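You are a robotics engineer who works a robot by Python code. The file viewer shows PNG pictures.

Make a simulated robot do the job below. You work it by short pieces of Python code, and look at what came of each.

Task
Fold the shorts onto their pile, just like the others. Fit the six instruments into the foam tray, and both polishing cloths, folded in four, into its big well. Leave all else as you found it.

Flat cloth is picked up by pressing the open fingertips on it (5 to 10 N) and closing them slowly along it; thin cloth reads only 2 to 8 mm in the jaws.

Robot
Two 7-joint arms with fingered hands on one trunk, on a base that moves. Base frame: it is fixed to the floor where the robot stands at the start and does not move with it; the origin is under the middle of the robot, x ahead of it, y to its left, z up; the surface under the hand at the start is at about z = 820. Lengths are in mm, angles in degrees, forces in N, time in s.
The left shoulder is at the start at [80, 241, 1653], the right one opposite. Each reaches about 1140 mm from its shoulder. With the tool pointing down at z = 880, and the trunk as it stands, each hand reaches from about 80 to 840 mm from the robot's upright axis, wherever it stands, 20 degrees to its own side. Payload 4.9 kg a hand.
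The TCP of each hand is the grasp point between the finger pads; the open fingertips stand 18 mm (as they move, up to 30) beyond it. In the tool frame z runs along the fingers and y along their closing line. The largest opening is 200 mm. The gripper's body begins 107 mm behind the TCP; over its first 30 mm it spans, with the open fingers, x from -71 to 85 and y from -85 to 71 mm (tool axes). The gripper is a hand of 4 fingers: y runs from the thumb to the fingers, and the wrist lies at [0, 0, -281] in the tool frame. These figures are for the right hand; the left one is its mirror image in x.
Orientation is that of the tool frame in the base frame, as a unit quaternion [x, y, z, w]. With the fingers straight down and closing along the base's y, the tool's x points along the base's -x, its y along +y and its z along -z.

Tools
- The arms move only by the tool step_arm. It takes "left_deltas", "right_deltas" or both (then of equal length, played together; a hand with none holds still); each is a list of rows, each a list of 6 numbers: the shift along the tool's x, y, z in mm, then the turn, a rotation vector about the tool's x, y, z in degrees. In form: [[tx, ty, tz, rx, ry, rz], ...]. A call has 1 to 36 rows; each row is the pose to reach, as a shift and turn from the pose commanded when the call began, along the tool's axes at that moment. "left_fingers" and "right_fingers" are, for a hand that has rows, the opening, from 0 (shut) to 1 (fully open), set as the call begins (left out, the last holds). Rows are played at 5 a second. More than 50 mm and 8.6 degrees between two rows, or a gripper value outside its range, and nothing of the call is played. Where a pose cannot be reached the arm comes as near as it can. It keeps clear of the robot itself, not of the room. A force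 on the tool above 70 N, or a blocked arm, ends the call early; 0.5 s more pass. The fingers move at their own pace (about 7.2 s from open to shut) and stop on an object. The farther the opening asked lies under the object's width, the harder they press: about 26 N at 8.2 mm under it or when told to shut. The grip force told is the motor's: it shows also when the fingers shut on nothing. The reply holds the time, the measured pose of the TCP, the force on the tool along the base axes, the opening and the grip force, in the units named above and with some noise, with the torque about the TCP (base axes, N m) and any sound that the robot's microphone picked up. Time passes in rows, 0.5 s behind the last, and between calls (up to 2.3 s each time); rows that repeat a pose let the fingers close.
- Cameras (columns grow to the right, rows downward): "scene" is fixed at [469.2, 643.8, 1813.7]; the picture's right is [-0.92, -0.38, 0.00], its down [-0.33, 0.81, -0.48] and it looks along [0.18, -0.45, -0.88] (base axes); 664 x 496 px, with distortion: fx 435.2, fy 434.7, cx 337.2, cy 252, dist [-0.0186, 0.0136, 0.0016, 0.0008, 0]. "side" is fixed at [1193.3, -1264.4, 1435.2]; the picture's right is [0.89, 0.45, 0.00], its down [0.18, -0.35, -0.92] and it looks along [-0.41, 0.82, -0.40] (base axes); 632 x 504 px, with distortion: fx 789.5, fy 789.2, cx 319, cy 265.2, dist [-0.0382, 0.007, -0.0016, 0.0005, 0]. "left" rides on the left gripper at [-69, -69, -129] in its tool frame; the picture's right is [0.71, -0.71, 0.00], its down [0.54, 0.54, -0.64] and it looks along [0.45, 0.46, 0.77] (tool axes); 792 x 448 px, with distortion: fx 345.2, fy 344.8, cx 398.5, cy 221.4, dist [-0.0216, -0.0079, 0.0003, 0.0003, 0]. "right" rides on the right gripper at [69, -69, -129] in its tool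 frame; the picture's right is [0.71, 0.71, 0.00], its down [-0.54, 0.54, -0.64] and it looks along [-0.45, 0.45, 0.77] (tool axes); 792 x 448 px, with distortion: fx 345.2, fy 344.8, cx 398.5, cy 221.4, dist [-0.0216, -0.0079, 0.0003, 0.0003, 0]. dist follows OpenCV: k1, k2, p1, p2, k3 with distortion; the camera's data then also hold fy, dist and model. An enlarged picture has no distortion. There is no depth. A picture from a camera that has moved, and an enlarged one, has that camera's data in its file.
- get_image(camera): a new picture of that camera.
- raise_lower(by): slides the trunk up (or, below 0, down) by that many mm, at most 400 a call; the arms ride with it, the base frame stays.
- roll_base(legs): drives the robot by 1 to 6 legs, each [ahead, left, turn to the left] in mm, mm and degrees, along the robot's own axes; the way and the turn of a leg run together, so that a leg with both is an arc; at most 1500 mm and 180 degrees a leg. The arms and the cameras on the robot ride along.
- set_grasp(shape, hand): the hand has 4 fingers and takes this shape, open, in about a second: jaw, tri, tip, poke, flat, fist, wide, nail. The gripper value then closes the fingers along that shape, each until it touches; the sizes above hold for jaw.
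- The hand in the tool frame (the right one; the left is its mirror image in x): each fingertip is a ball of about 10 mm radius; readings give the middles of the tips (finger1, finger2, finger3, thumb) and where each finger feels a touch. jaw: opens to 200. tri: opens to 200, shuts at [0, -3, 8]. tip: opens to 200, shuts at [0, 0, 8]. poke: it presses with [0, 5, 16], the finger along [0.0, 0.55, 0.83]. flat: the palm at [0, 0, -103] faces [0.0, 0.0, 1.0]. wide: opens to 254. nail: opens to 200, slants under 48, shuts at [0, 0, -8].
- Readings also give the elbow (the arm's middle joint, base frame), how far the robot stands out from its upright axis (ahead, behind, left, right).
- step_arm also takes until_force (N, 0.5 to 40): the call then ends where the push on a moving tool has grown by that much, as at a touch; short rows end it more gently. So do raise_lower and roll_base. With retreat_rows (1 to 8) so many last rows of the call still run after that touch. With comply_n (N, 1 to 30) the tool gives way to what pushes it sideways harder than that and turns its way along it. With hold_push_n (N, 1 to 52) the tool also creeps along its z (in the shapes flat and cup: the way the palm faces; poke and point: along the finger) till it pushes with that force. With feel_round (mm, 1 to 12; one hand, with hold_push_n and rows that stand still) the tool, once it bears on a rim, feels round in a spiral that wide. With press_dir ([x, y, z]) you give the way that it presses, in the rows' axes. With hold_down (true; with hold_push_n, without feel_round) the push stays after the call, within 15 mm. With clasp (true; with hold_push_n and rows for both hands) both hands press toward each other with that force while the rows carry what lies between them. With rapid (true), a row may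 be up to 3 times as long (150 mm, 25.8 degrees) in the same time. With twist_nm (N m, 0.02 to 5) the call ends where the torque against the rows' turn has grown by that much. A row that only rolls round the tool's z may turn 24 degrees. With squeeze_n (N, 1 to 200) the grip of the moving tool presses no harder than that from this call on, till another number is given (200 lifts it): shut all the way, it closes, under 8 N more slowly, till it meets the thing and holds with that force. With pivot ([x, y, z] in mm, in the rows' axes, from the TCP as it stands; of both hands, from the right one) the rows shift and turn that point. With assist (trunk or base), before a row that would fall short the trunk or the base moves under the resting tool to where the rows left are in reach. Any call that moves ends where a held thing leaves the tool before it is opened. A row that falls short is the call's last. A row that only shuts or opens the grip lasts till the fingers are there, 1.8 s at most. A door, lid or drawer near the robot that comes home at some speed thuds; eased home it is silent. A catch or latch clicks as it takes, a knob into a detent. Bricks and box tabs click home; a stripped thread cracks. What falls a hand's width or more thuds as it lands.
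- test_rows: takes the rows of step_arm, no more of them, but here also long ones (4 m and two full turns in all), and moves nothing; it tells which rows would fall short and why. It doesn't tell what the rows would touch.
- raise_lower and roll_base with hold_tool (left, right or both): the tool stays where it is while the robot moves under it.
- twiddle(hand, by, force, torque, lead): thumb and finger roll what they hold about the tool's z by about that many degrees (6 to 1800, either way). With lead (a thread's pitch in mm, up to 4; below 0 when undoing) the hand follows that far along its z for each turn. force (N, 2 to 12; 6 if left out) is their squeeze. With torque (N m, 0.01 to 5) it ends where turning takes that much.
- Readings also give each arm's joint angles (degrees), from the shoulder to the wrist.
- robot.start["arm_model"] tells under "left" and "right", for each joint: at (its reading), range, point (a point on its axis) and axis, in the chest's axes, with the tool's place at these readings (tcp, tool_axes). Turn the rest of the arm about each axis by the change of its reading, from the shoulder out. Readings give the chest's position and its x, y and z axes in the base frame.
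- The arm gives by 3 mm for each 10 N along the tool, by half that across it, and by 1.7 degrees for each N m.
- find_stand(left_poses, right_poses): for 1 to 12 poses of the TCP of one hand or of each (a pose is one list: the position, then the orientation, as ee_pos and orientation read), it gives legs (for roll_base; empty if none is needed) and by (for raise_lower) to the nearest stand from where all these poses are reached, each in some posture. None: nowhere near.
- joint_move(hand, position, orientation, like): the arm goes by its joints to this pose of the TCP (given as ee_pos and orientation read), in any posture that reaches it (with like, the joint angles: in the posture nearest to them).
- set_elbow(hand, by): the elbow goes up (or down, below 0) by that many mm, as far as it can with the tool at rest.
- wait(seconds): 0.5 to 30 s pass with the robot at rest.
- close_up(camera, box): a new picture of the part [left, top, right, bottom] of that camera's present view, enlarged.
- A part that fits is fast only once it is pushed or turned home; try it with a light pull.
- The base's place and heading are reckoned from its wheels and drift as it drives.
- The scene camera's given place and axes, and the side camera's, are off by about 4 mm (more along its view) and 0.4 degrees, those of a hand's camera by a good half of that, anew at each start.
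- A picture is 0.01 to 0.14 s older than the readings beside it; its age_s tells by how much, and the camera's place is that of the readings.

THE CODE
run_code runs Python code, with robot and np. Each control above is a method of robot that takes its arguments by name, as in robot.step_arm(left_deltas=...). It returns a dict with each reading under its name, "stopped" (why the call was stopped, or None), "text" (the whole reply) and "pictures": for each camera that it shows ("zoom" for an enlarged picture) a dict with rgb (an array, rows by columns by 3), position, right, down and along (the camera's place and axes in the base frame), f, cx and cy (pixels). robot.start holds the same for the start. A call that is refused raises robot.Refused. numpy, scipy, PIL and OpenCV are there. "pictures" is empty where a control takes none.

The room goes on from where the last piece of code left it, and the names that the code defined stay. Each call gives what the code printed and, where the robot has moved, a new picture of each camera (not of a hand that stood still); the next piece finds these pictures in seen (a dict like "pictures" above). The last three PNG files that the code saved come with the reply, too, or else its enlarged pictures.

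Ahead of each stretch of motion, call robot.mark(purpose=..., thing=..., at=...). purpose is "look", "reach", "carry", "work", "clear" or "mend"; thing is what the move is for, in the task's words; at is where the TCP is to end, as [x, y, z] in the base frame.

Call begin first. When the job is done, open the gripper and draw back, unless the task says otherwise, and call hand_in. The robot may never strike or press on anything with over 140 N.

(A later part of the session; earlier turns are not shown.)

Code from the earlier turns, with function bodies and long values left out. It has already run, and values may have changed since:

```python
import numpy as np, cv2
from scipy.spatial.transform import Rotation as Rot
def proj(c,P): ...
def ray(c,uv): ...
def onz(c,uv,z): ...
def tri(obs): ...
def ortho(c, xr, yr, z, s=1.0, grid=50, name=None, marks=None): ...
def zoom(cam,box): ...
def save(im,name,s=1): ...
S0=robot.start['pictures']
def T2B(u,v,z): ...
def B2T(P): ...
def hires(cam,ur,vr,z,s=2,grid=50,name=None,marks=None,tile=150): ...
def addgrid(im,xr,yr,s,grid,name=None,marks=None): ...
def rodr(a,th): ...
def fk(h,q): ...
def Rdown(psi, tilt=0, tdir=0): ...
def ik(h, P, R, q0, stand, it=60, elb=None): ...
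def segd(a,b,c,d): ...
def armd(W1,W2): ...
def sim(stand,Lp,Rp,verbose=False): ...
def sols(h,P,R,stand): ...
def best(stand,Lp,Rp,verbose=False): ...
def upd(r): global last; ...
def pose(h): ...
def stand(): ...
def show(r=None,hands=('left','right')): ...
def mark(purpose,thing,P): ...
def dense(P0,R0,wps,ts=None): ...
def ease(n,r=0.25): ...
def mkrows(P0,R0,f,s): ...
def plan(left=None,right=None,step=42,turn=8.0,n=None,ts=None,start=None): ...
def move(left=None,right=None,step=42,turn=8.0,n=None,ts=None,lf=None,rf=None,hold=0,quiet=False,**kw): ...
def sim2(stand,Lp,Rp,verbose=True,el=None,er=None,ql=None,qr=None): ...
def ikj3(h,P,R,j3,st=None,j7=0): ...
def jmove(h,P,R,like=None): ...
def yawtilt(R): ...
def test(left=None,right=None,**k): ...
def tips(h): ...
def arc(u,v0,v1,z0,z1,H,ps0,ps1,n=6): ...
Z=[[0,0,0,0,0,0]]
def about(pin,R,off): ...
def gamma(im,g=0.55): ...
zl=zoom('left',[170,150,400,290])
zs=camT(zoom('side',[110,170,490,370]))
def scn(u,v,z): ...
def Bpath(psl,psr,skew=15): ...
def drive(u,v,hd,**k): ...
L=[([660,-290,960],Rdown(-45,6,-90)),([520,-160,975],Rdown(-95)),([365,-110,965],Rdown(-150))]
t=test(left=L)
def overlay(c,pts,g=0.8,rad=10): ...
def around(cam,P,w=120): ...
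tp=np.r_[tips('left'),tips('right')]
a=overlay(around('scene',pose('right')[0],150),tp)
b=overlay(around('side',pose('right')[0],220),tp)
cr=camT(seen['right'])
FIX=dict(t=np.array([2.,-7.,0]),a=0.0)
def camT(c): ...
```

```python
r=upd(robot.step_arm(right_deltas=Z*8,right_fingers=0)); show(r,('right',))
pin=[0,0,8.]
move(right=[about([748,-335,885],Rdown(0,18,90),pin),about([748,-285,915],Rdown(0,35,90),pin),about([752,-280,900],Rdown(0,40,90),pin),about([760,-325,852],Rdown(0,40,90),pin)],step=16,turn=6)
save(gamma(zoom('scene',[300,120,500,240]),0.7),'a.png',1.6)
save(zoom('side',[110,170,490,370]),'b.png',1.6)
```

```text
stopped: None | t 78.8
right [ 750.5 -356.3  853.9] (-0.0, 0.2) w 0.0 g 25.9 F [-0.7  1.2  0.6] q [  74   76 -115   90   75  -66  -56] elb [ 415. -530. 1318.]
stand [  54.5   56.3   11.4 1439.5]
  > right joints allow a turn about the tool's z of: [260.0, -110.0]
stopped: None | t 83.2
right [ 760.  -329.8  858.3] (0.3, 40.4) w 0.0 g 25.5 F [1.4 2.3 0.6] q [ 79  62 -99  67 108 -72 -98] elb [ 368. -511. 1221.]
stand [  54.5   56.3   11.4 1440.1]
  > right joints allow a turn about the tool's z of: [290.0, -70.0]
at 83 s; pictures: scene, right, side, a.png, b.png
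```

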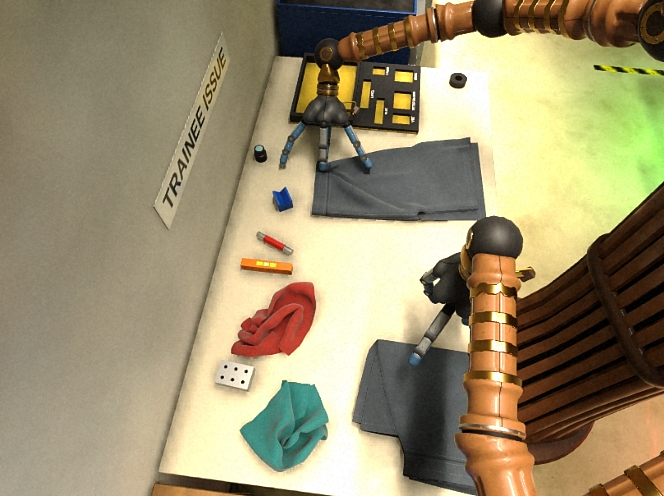

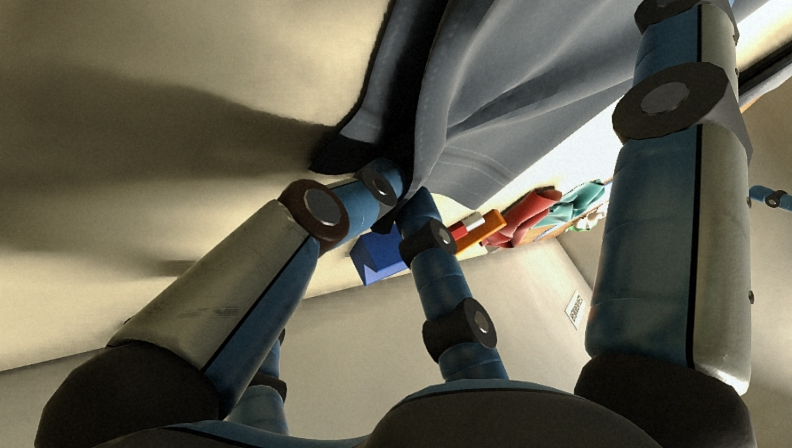

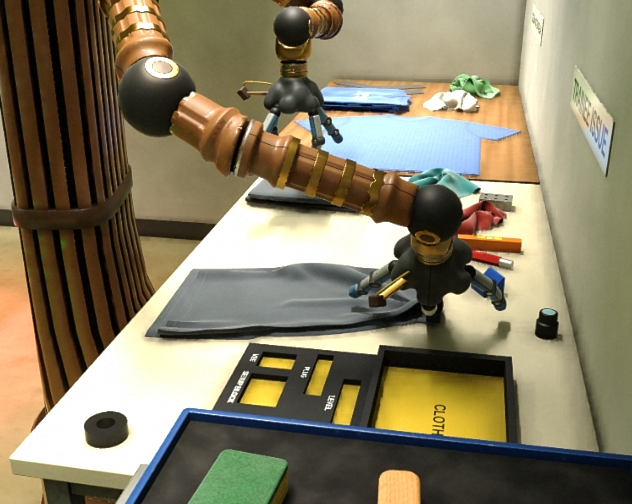

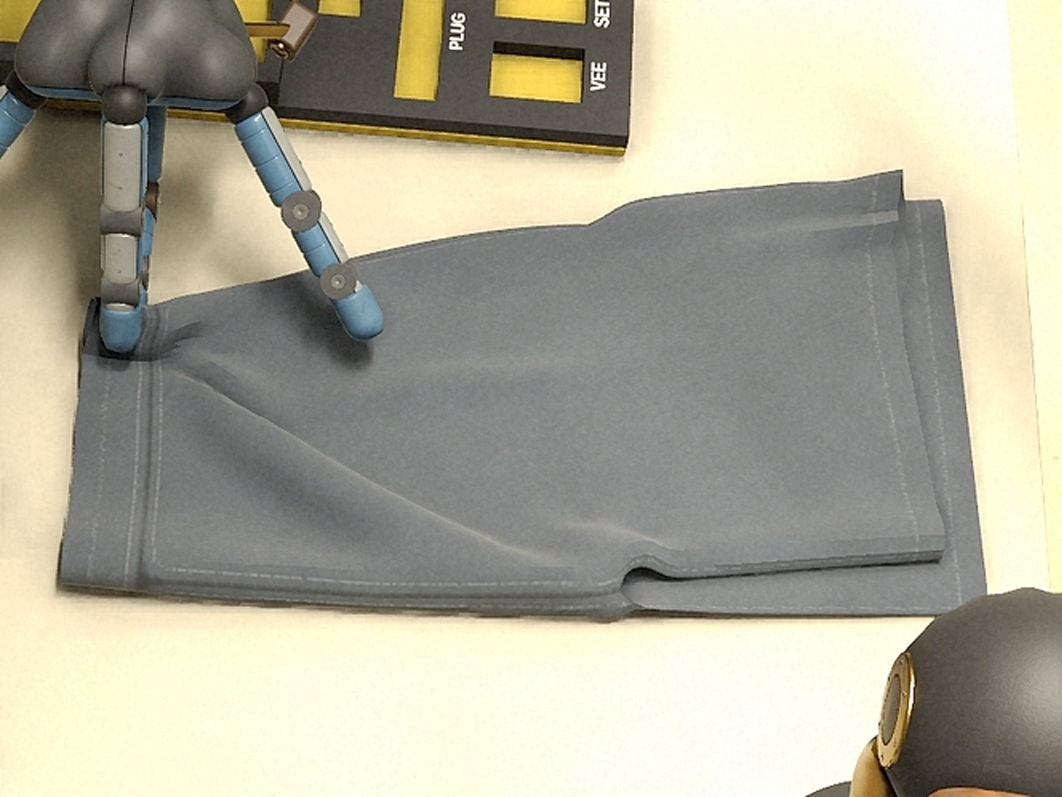

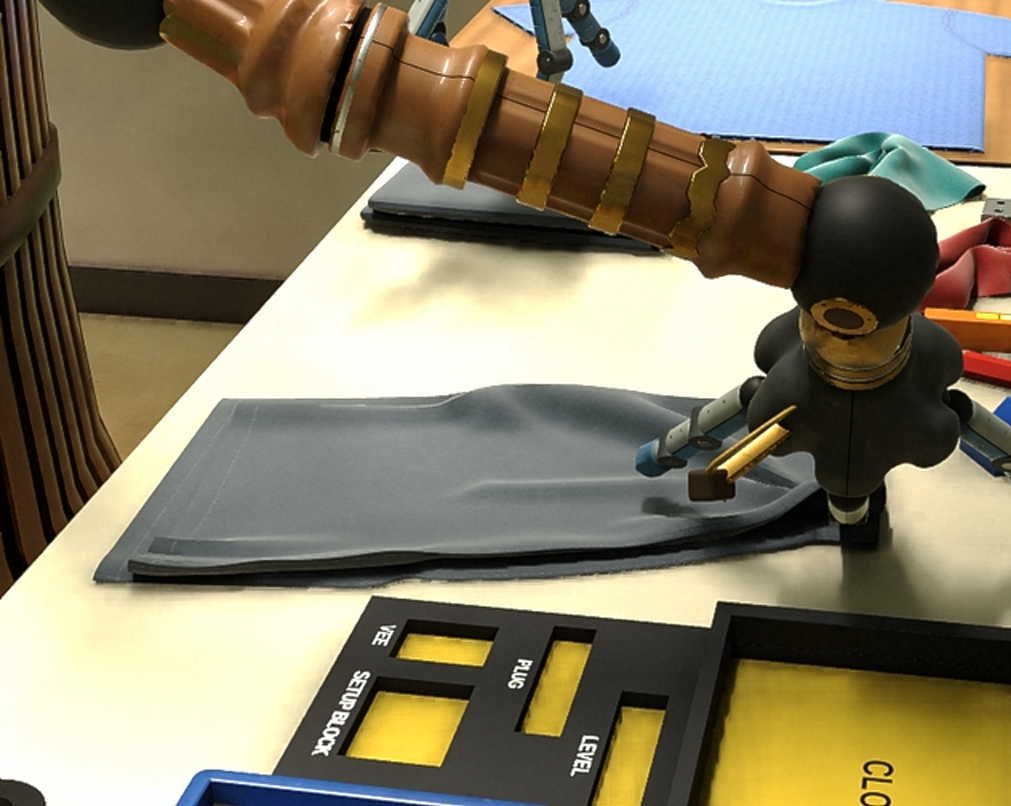

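```python
mark('clear','shorts (waist corner)',[755,-370,900])
r=upd(robot.step_arm(right_deltas=[[0,0,0,0,0,0],[0,0,0,0,0,0],[0,1,-2,0,0,0],[0,2,-10,0,0,0],[0,3,-25,0,0,0]],right_fingers=0.28))
L=[([450,40,960],Rdown(-170)),([490,-90,945],Rdown(-215)),([510,-200,915],Rdown(-255))]
R_=[([720,-385,935],Rdown(-15,25,90)),([600,-435,935],Rdown(-55,8,90)),([530,-432,905],Rdown(-75))]
t=test(left=L,right=R_,ts=[0,1,2,3])
if 'short' not in t['text']:
    mark('reach','shorts (cross-fold line)',[530,-432,905])
    move(left=L,right=R_,ts=[0,1,2,3])
    hires('scene',(250,820),(-520,-100),826,1.8,50,'a.png',tile=130)
    ortho(camT(seen['right']),(380,700),(-520,-160),827,2.4,25,'b.png',marks=tips('right'))
    ortho(camT(seen['left']),(350,700),(-460,-100),827,2.4,25,'c.png',marks=tips('left'))
```

```text
22 rows; every row is in reach
stopped: None | t 90.2
left [ 510.3 -199.8  914.4] (105.1, 0.3) w 54.7 g 0.1 F [-0.9  0.2 -1.7] q [ -20   75 -104   83   77  -74  -70] elb [ 504.  201. 1317.]
right [ 530.4 -431.8  905.2] (-75.2, 0.3) w 56.2 g 0.0 F [2.6 0.9 0.9] q [ 102   86 -124  121   67  -64   22] elb [ 208. -612. 1384.]
stand [  54.5   56.3   11.4 1439.1]
  > left joints allow a turn about the tool's z of: [100.0, -270.0]
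  > right joints allow a turn about the tool's z of: [150.0, -200.0]
at 90 s; pictures: scene, right, left, side, a.png, b.png, c.png
```

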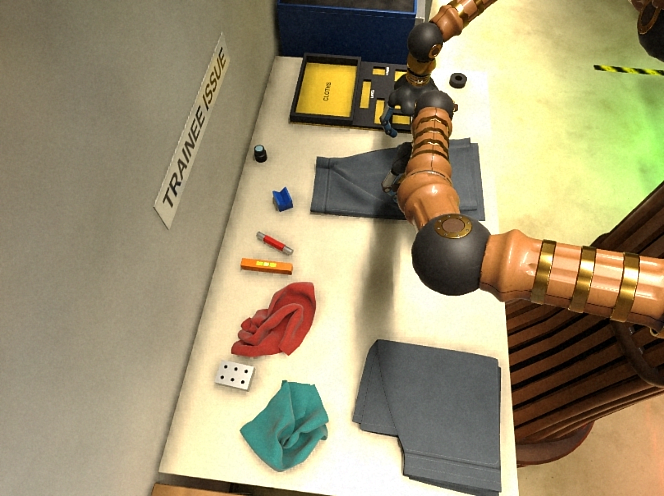

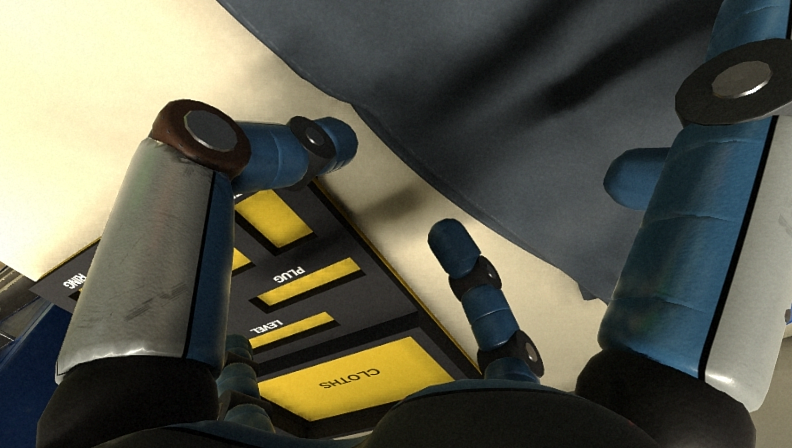

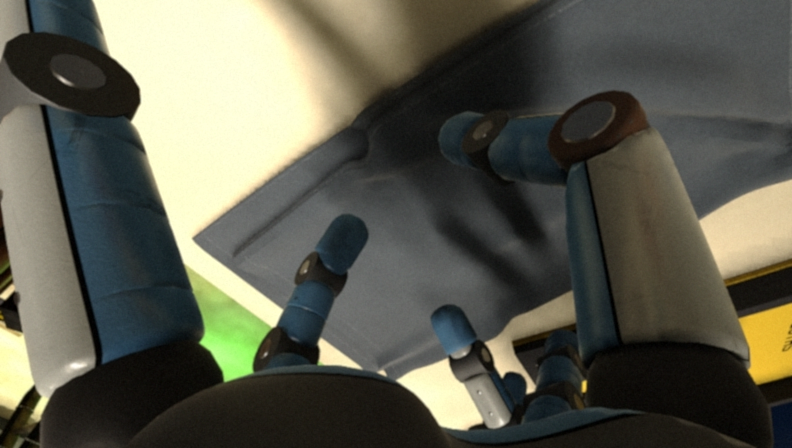

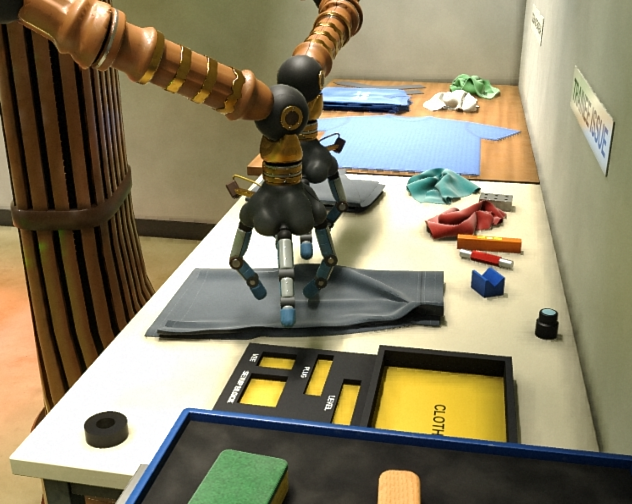

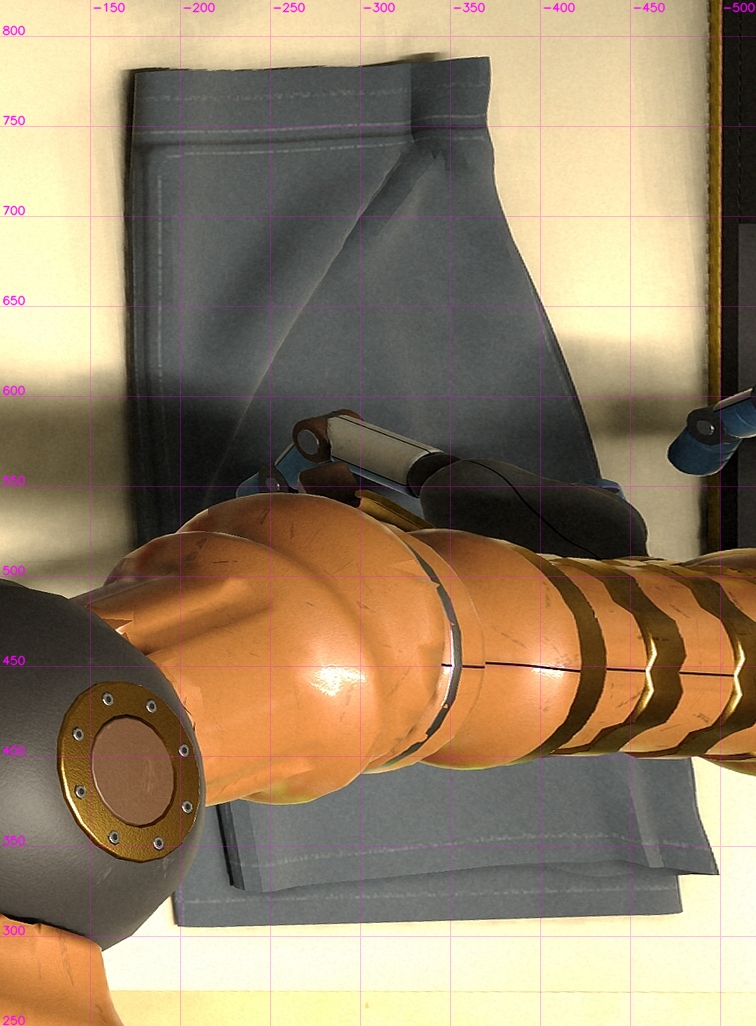

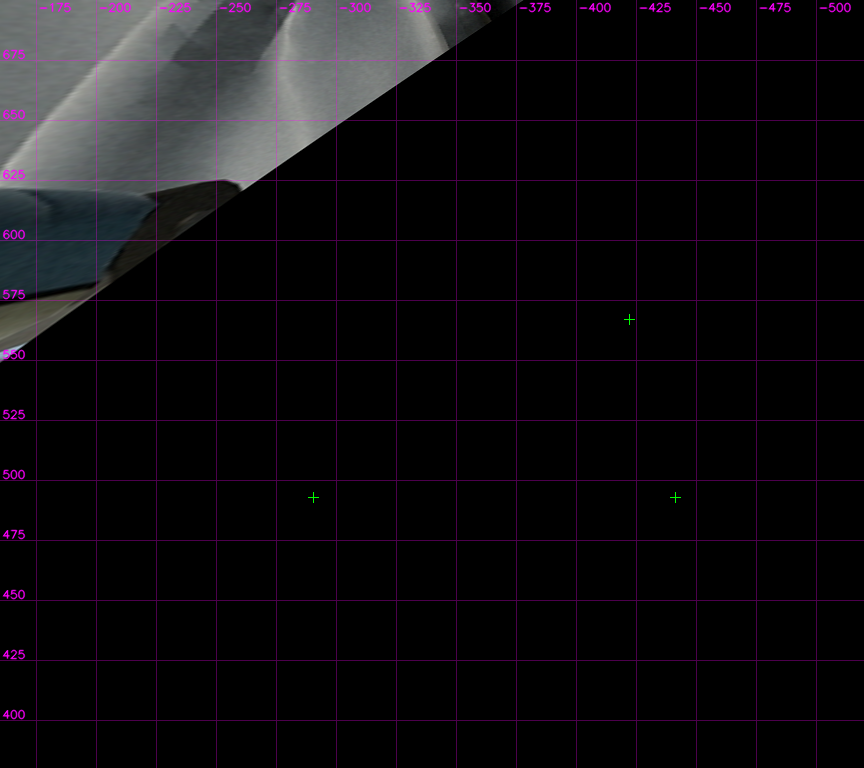

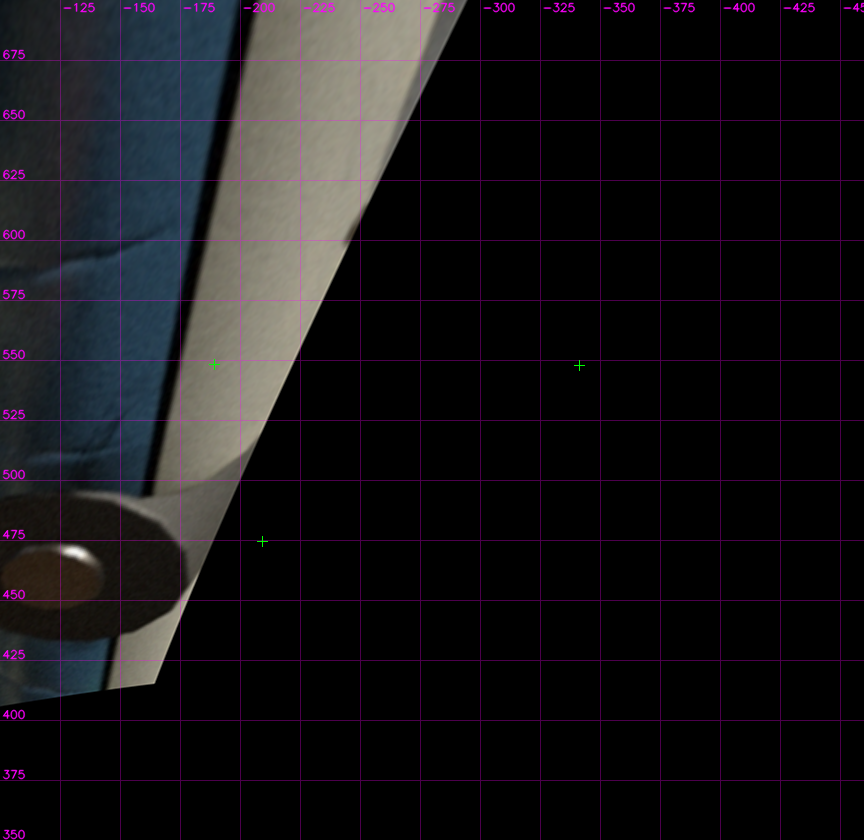

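```python
def img(cam): return camT(robot.get_image(camera=cam)['pictures'][cam])
ortho(img('right'),(380,760),(-640,-260),824,2.2,25,'b.png',marks=tips('right'))
ortho(img('left'),(280,700),(-520,-100),827,2.2,25,'c.png',marks=tips('left'))
R_=[([526,-432,890],Rdown(-92)),([527,-428,868],Rdown(-110))]
L=[([508,-150,905],Rdown(88)),([508,-205,868],Rdown(70))]
for l in [L,[([508,-195,895],Rdown(88)),([508,-205,868],Rdown(70))]]:
    t=test(left=l,right=R_,ts=[0,1,2],step=20)
```

```text
10 rows; every row is in reach
6 rows; every row is in reach
at 90 s; pictures: scene, side, b.png, c.png
```

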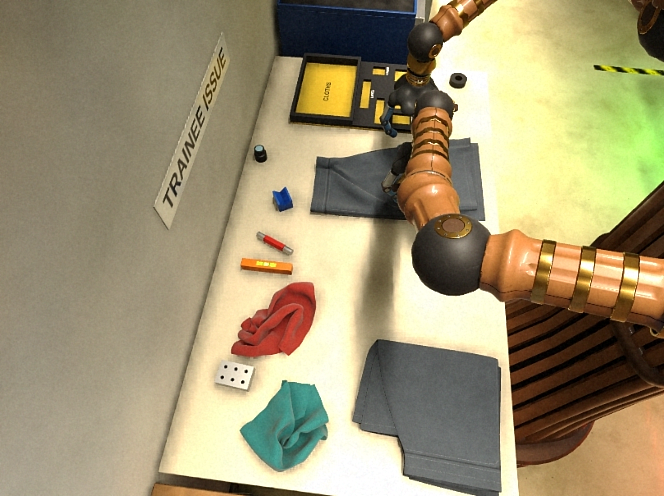

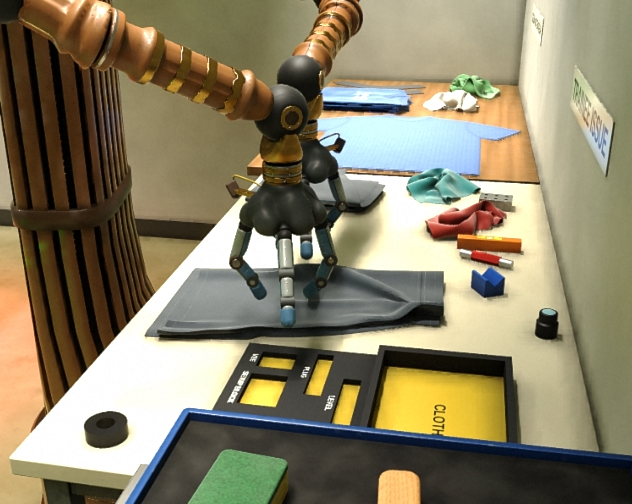

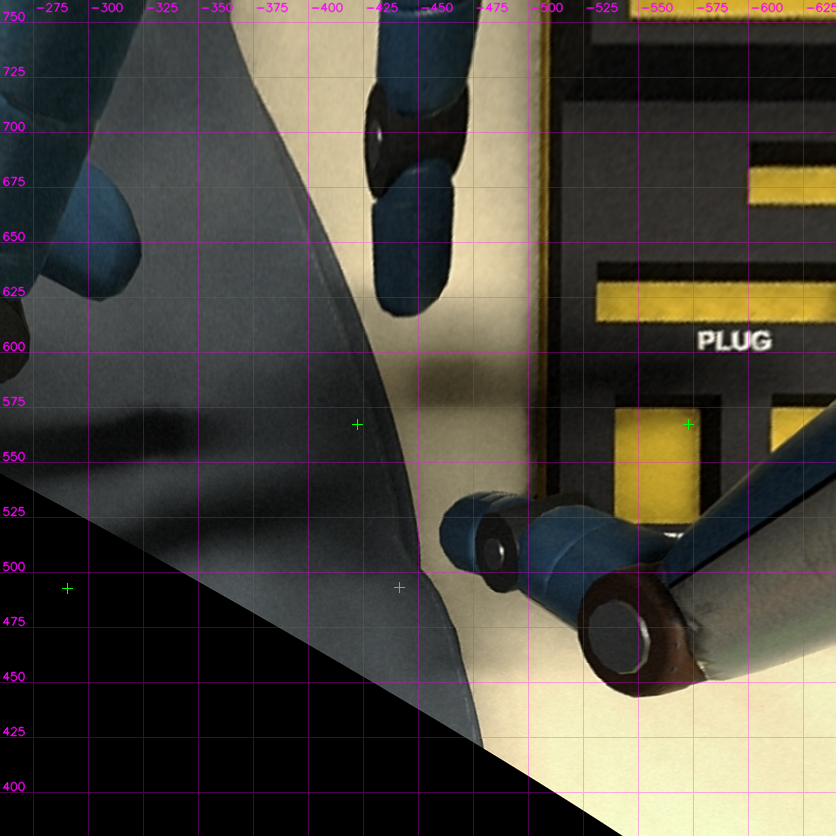

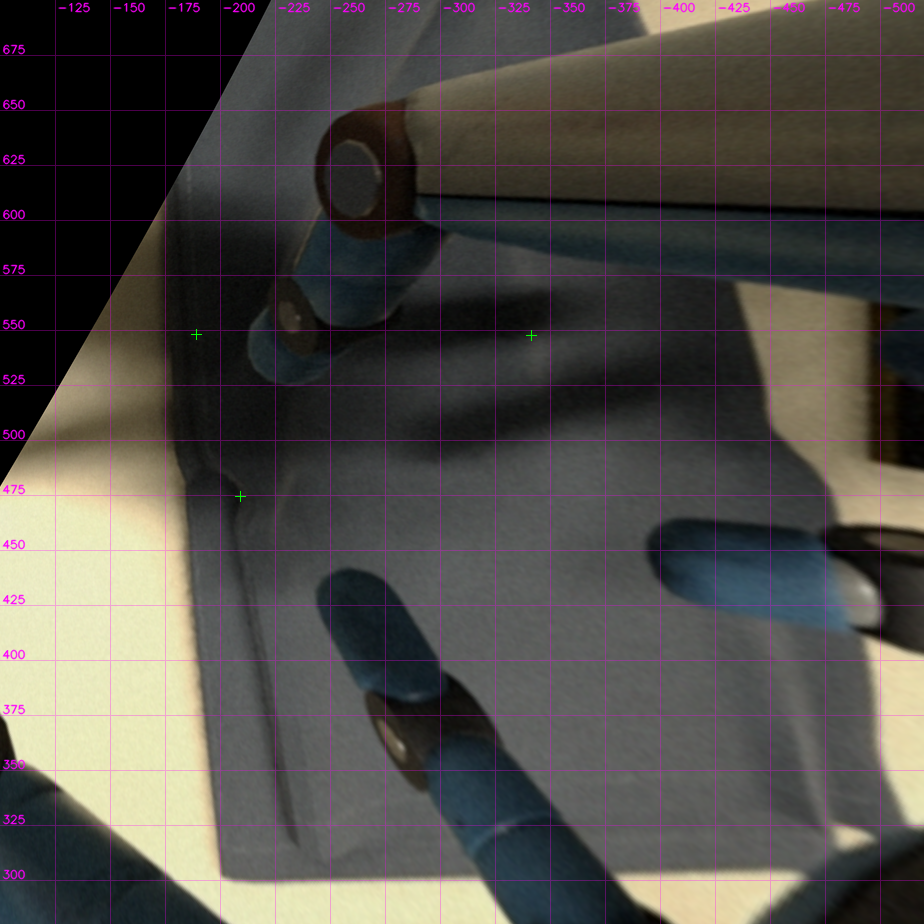

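```python
L=[([510,-108,915],Rdown(103)),([508,-104,910],Rdown(76)),([506,-190,890],Rdown(74)),([506,-214,858],Rdown(74))]
R_=[([530,-434,903],Rdown(-77)),([527,-432,898],Rdown(-104)),([525,-425,880],Rdown(-106)),([524,-421,858],Rdown(-106))]
t=test(left=L,right=R_,ts=[0,1,2,3,3.6],step=28)
t2=test(left=L+[([506,-214,844],None)],right=R_+[([503,-420,844],None)],ts=[0,1,2,3,3.6,4],step=28)
if 'short' not in t['text']+t2['text']:
    move(left=L,right=R_,ts=[0,1,2,3,3.6],step=28)
    r=upd(robot.step_arm(left_deltas=[[0,0,4,0,0,0],[0,0,8,0,0,0]]+[[0,0,10,0,0,0]]*6,hold_push_n=8)); show(r)
    save(around('side',[510,-330,900],260),'a.png',1.6)
```

```text
18 rows; every row is in reach
21 rows; every row is in reach
stopped: None | t 94.3
left [ 506.7 -214.1  858.1] (73.7, 0.1) w 54.7 g 0.1 F [-0.7 -0.2  0. ] q [ -24   73 -108   77   76  -69 -102] elb [ 490.  175. 1296.]
right [ 524.  -421.1  858.1] (-105.8, 0.4) w 56.2 g 0.0 F [1.6 1.  0.3] q [ 102   80 -126  118   63  -64   52] elb [ 209. -605. 1341.]
stand [  54.5   56.3   11.4 1439. ]
  > left joints allow a turn about the tool's z of: [70.0, -300.0]
  > right joints allow a turn about the tool's z of: [120.0, -240.0]
stopped: None | t 96.4
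left [ 506.8 -214.1  841.6] (73.8, 0.3) w 56.6 g 0.1 F [1.5 0.7 8.1] q [ -24   72 -108   75   75  -68 -102] elb [ 485.  172. 1286.]
right [ 523.7 -421.1  858.4] (-105.8, 0.4) w 56.2 g 0.1 F [1.4 1.4 0. ] q [ 102   80 -126  118   63  -64   52] elb [ 210. -604. 1341.]
stand [  54.5   56.3   11.4 1439.1]
  > left joints allow a turn about the tool's z of: [70.0, -300.0]
at 96 s; pictures: scene, right, left, side, a.png
```

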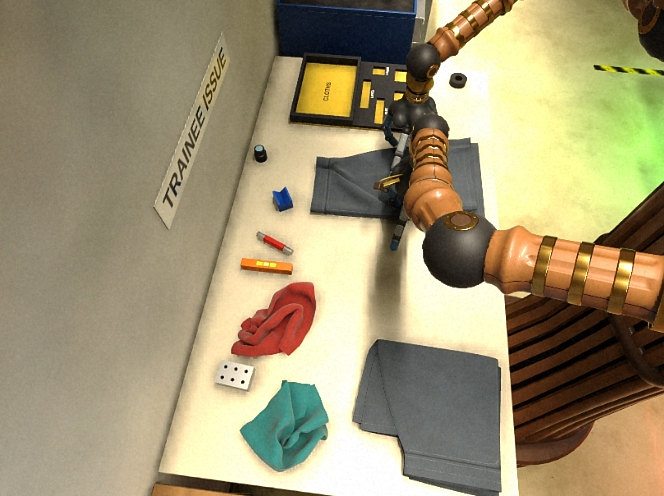

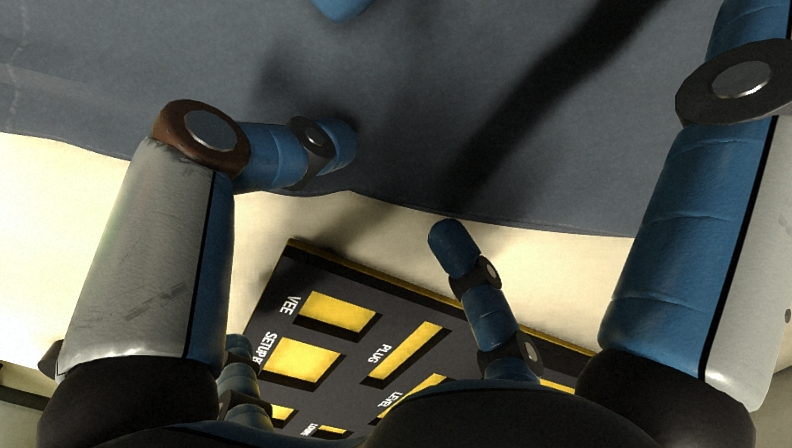

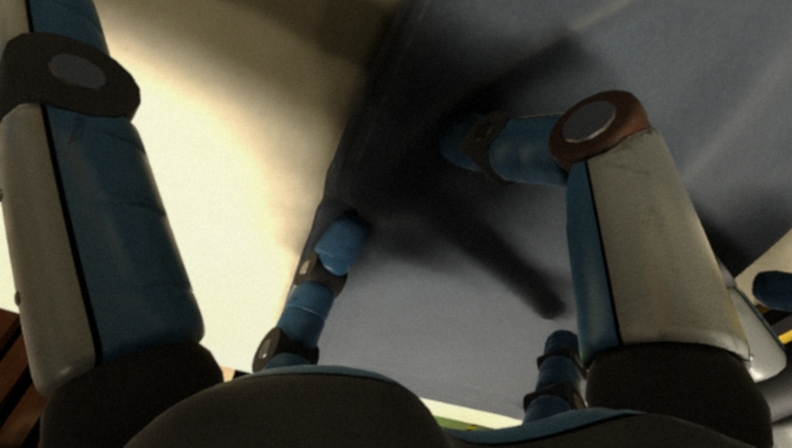

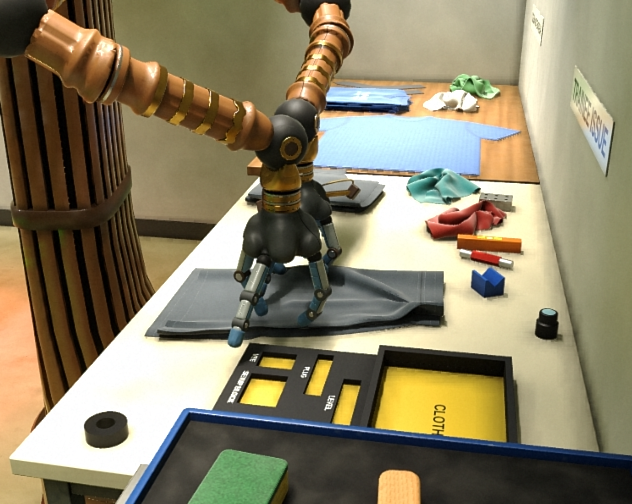

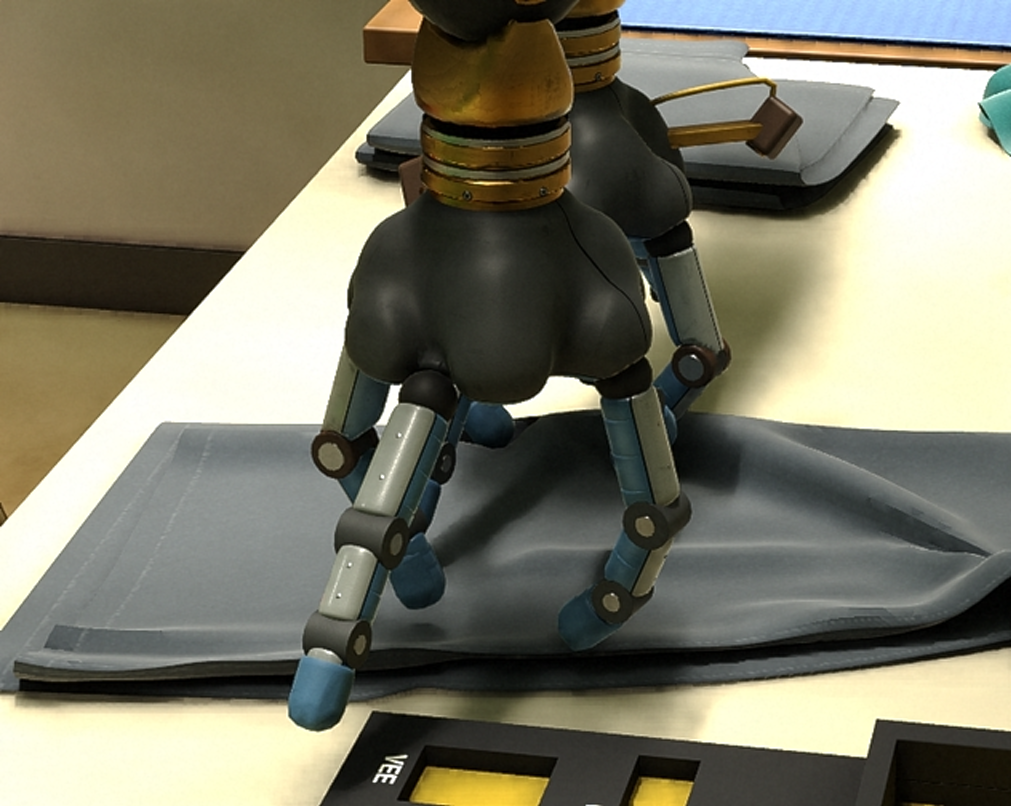

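```python
mark('work','shorts (match the legs)',[503,-417,842])
move(right=[([524,-421,845.5],None),([514,-419,845],None),([503,-417,845],None)],step=6,ts=[0,1,1.8,2.6])
hires('scene',(250,820),(-520,-100),826,1.6,50,'a.png',tile=130)
save(zoom('side',[110,170,490,370]),'b.png',1.6)
```

```text
stopped: None | t 98.7
right [ 502.7 -417.4  845.1] (-105.8, 0.4) w 55.9 g 0.0 F [ 2.5  1.7 -1.1] q [ 102   83 -131  119   61  -60   55] elb [ 211. -607. 1355.]
stand [  54.5   56.3   11.4 1439.4]
  > right joints allow a turn about the tool's z of: [120.0, -240.0]
at 99 s; pictures: scene, right, side, a.png, b.png
```

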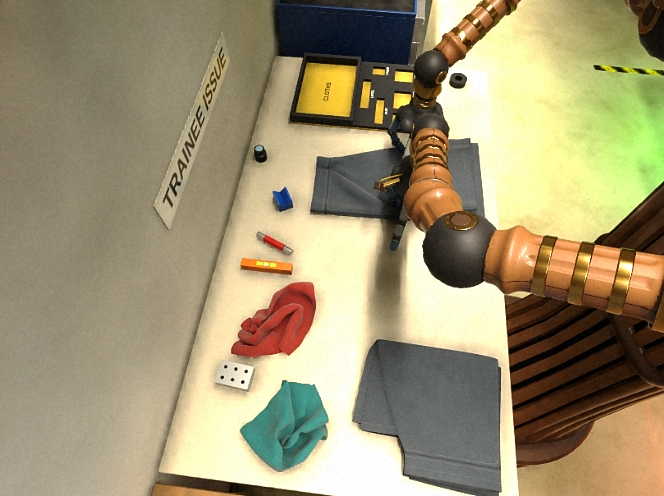

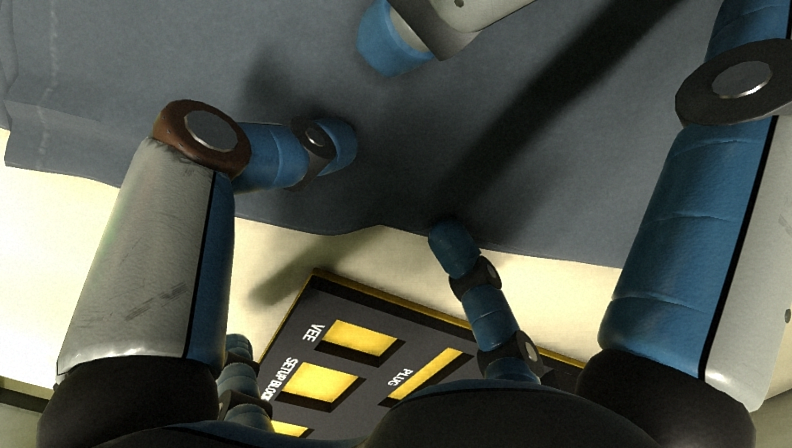

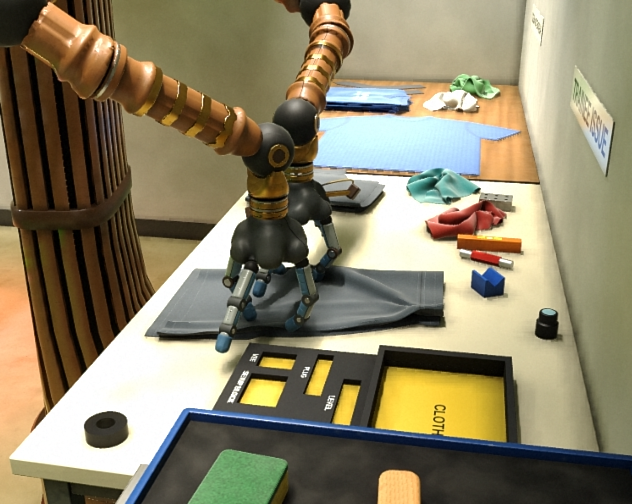

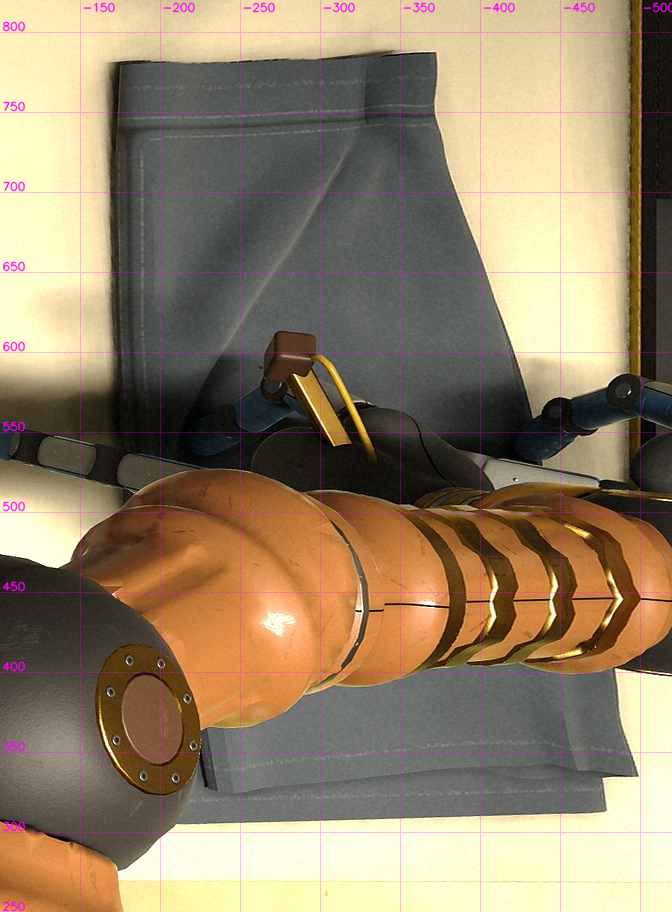

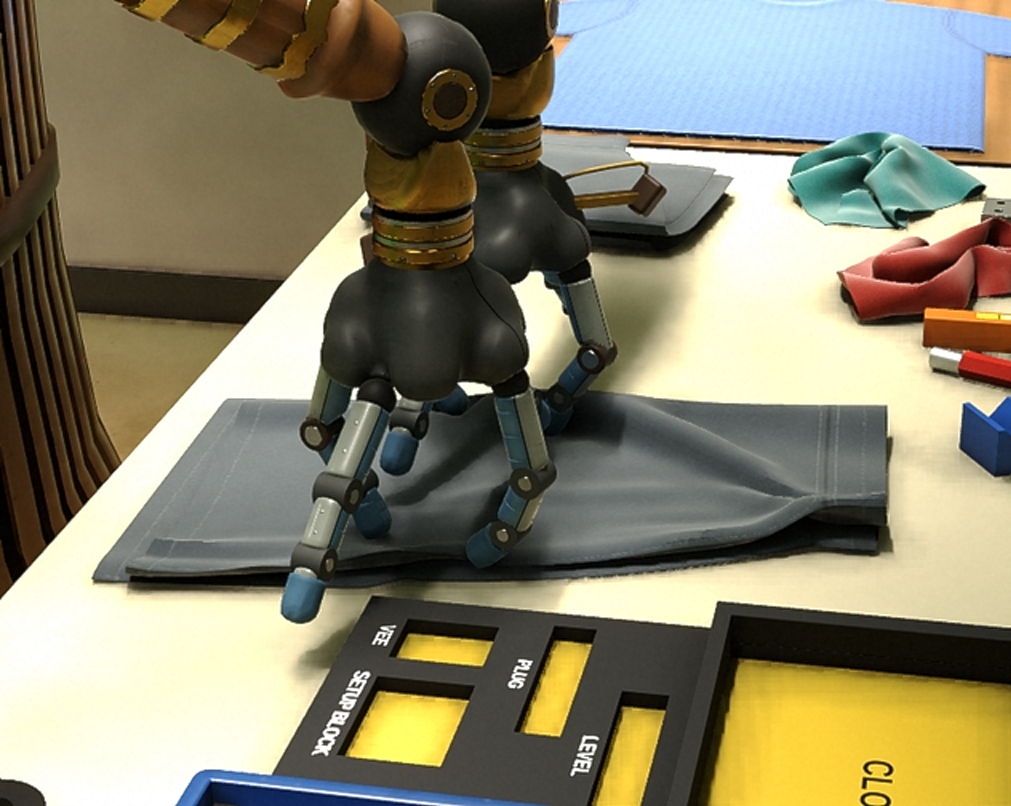

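```python
mark('mend','shorts (match the legs)',[503,-417,842])
move(right=[([512,-418,850],None),([525,-420,848],None),([525,-420,842.8],None),([514,-418,842.6],None),([503,-416,842.6],None)],step=7,ts=[0,1,2,2.8,4,5.2])
hires('scene',(250,820),(-520,-100),826,1.6,50,'a.png',tile=130)
save(zoom('side',[110,170,490,370]),'b.png',1.6)
```

```text
stopped: None | t 99.1
right [ 502.5 -416.2  842.7] (-105.8, 0.4) w 56.2 g 0.1 F [1.5 1.1 2.2] q [ 102   82 -131  118   60  -60   55] elb [ 212. -607. 1353.]
stand [  54.5   56.3   11.4 1439.4]
  > right joints allow a turn about the tool's z of: [120.0, -240.0]
at 99 s; pictures: scene, side, a.png, b.png
```

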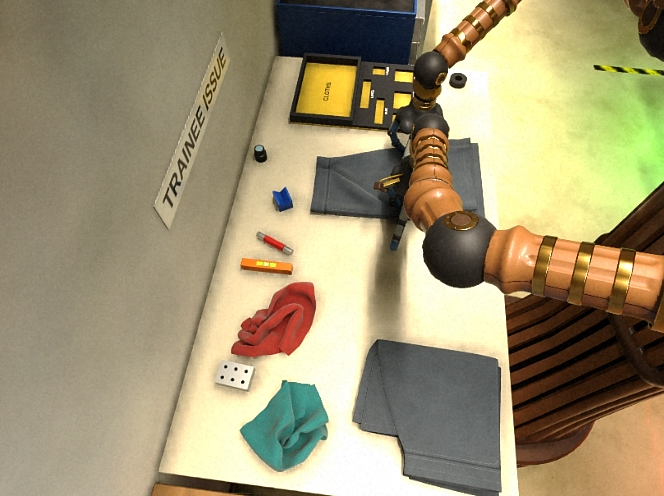

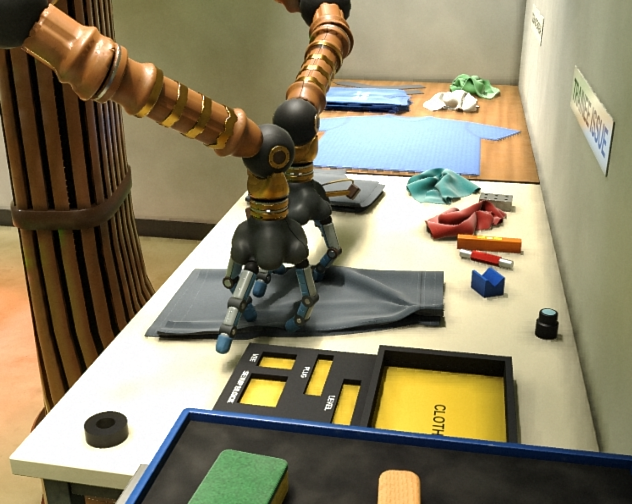

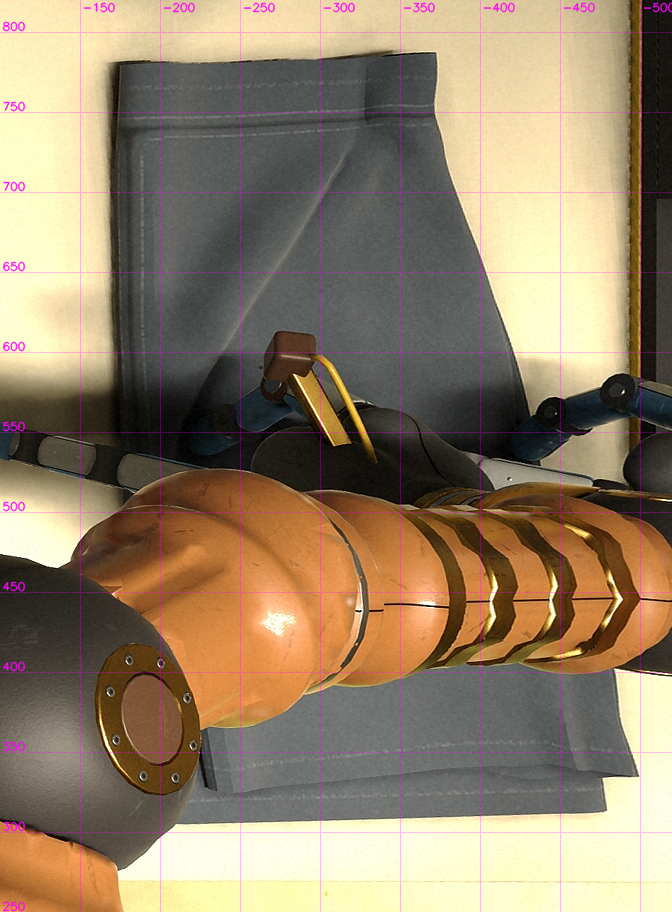

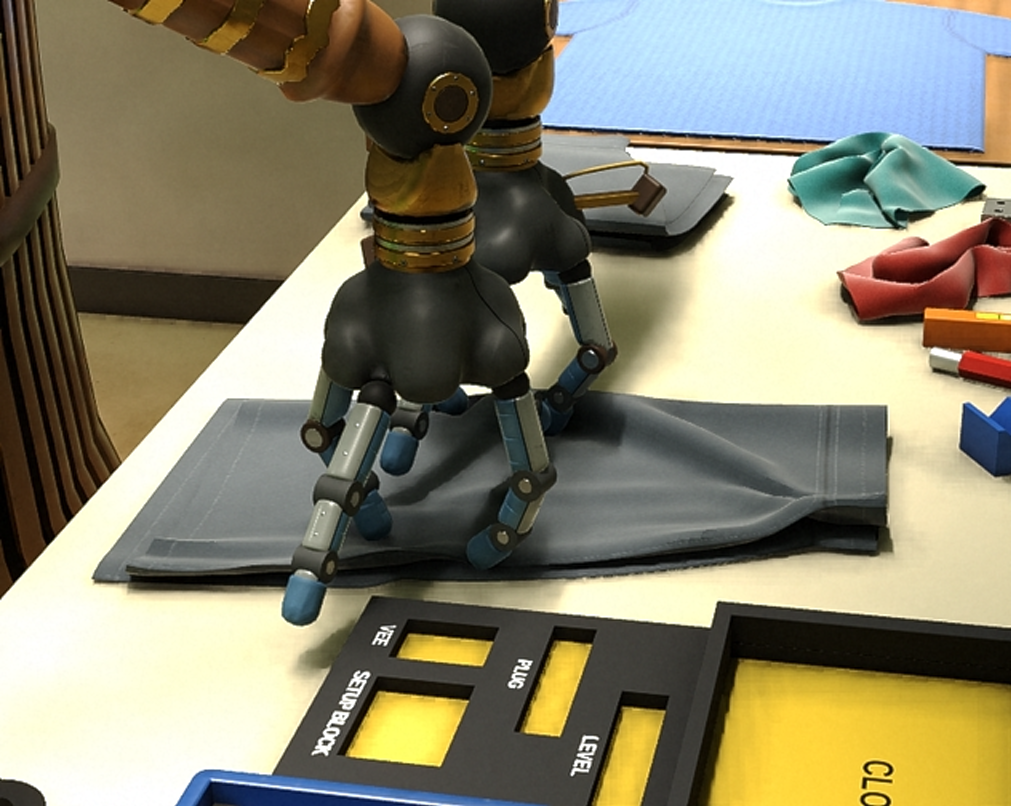

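```python
_plan0=plan
def plan(left=None,right=None,step=42,turn=8.0,n=None,ts=None,start=None):
    m=1
    for h,w in (('left',left),('right',right)):
        if w is not None:
            P=np.array([(start[h] if start else pose(h))[0]]+[np.array(x[0],float) for x in w])
            m=max(m,int(np.ceil(np.linalg.norm(np.diff(P,axis=0),axis=1).sum()/step)))
    return _plan0(left,right,step,turn,max(m,n or 1),ts,start)
show()
mark('mend','shorts (match the legs)',[503,-416,842])
move(right=[([503,-417,850],None),([524,-420,850],None),([525,-420,842.8],None),([514,-418,842.6],None),([503,-416,842.6],None)],step=8,ts=[0,0.8,2,2.8,4,5.2])
hires('scene',(250,820),(-520,-100),826,1.6,50,'a.png',tile=130)
save(zoom('side',[110,170,490,370]),'b.png',1.6)
```

```text
left [ 506.9 -214.1  841.7] (73.7, 0.4) w 57.0 g 0.0 F [0.6 0.2 7.2] q [ -24   72 -108   75   75  -68 -102] elb [ 485.  172. 1286.]
right [ 502.5 -416.2  842.7] (-105.8, 0.4) w 56.2 g 0.1 F [1.5 1.1 2.2] q [ 102   82 -131  118   60  -60   55] elb [ 212. -607. 1353.]
stand [  54.5   56.3   11.4 1439.4]
stopped: None | t 103.3
right [ 503.6 -415.4  842.9] (-105.8, 0.4) w 56.6 g 0.1 F [2.3 1.2 1.3] q [ 102   82 -130  118   60  -60   55] elb [ 210. -606. 1350.]
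stand [  54.5   56.3   11.4 1439.4]
  > right joints allow a turn about the tool's z of: [120.0, -240.0]
at 103 s; pictures: scene, side, a.png, b.png
```

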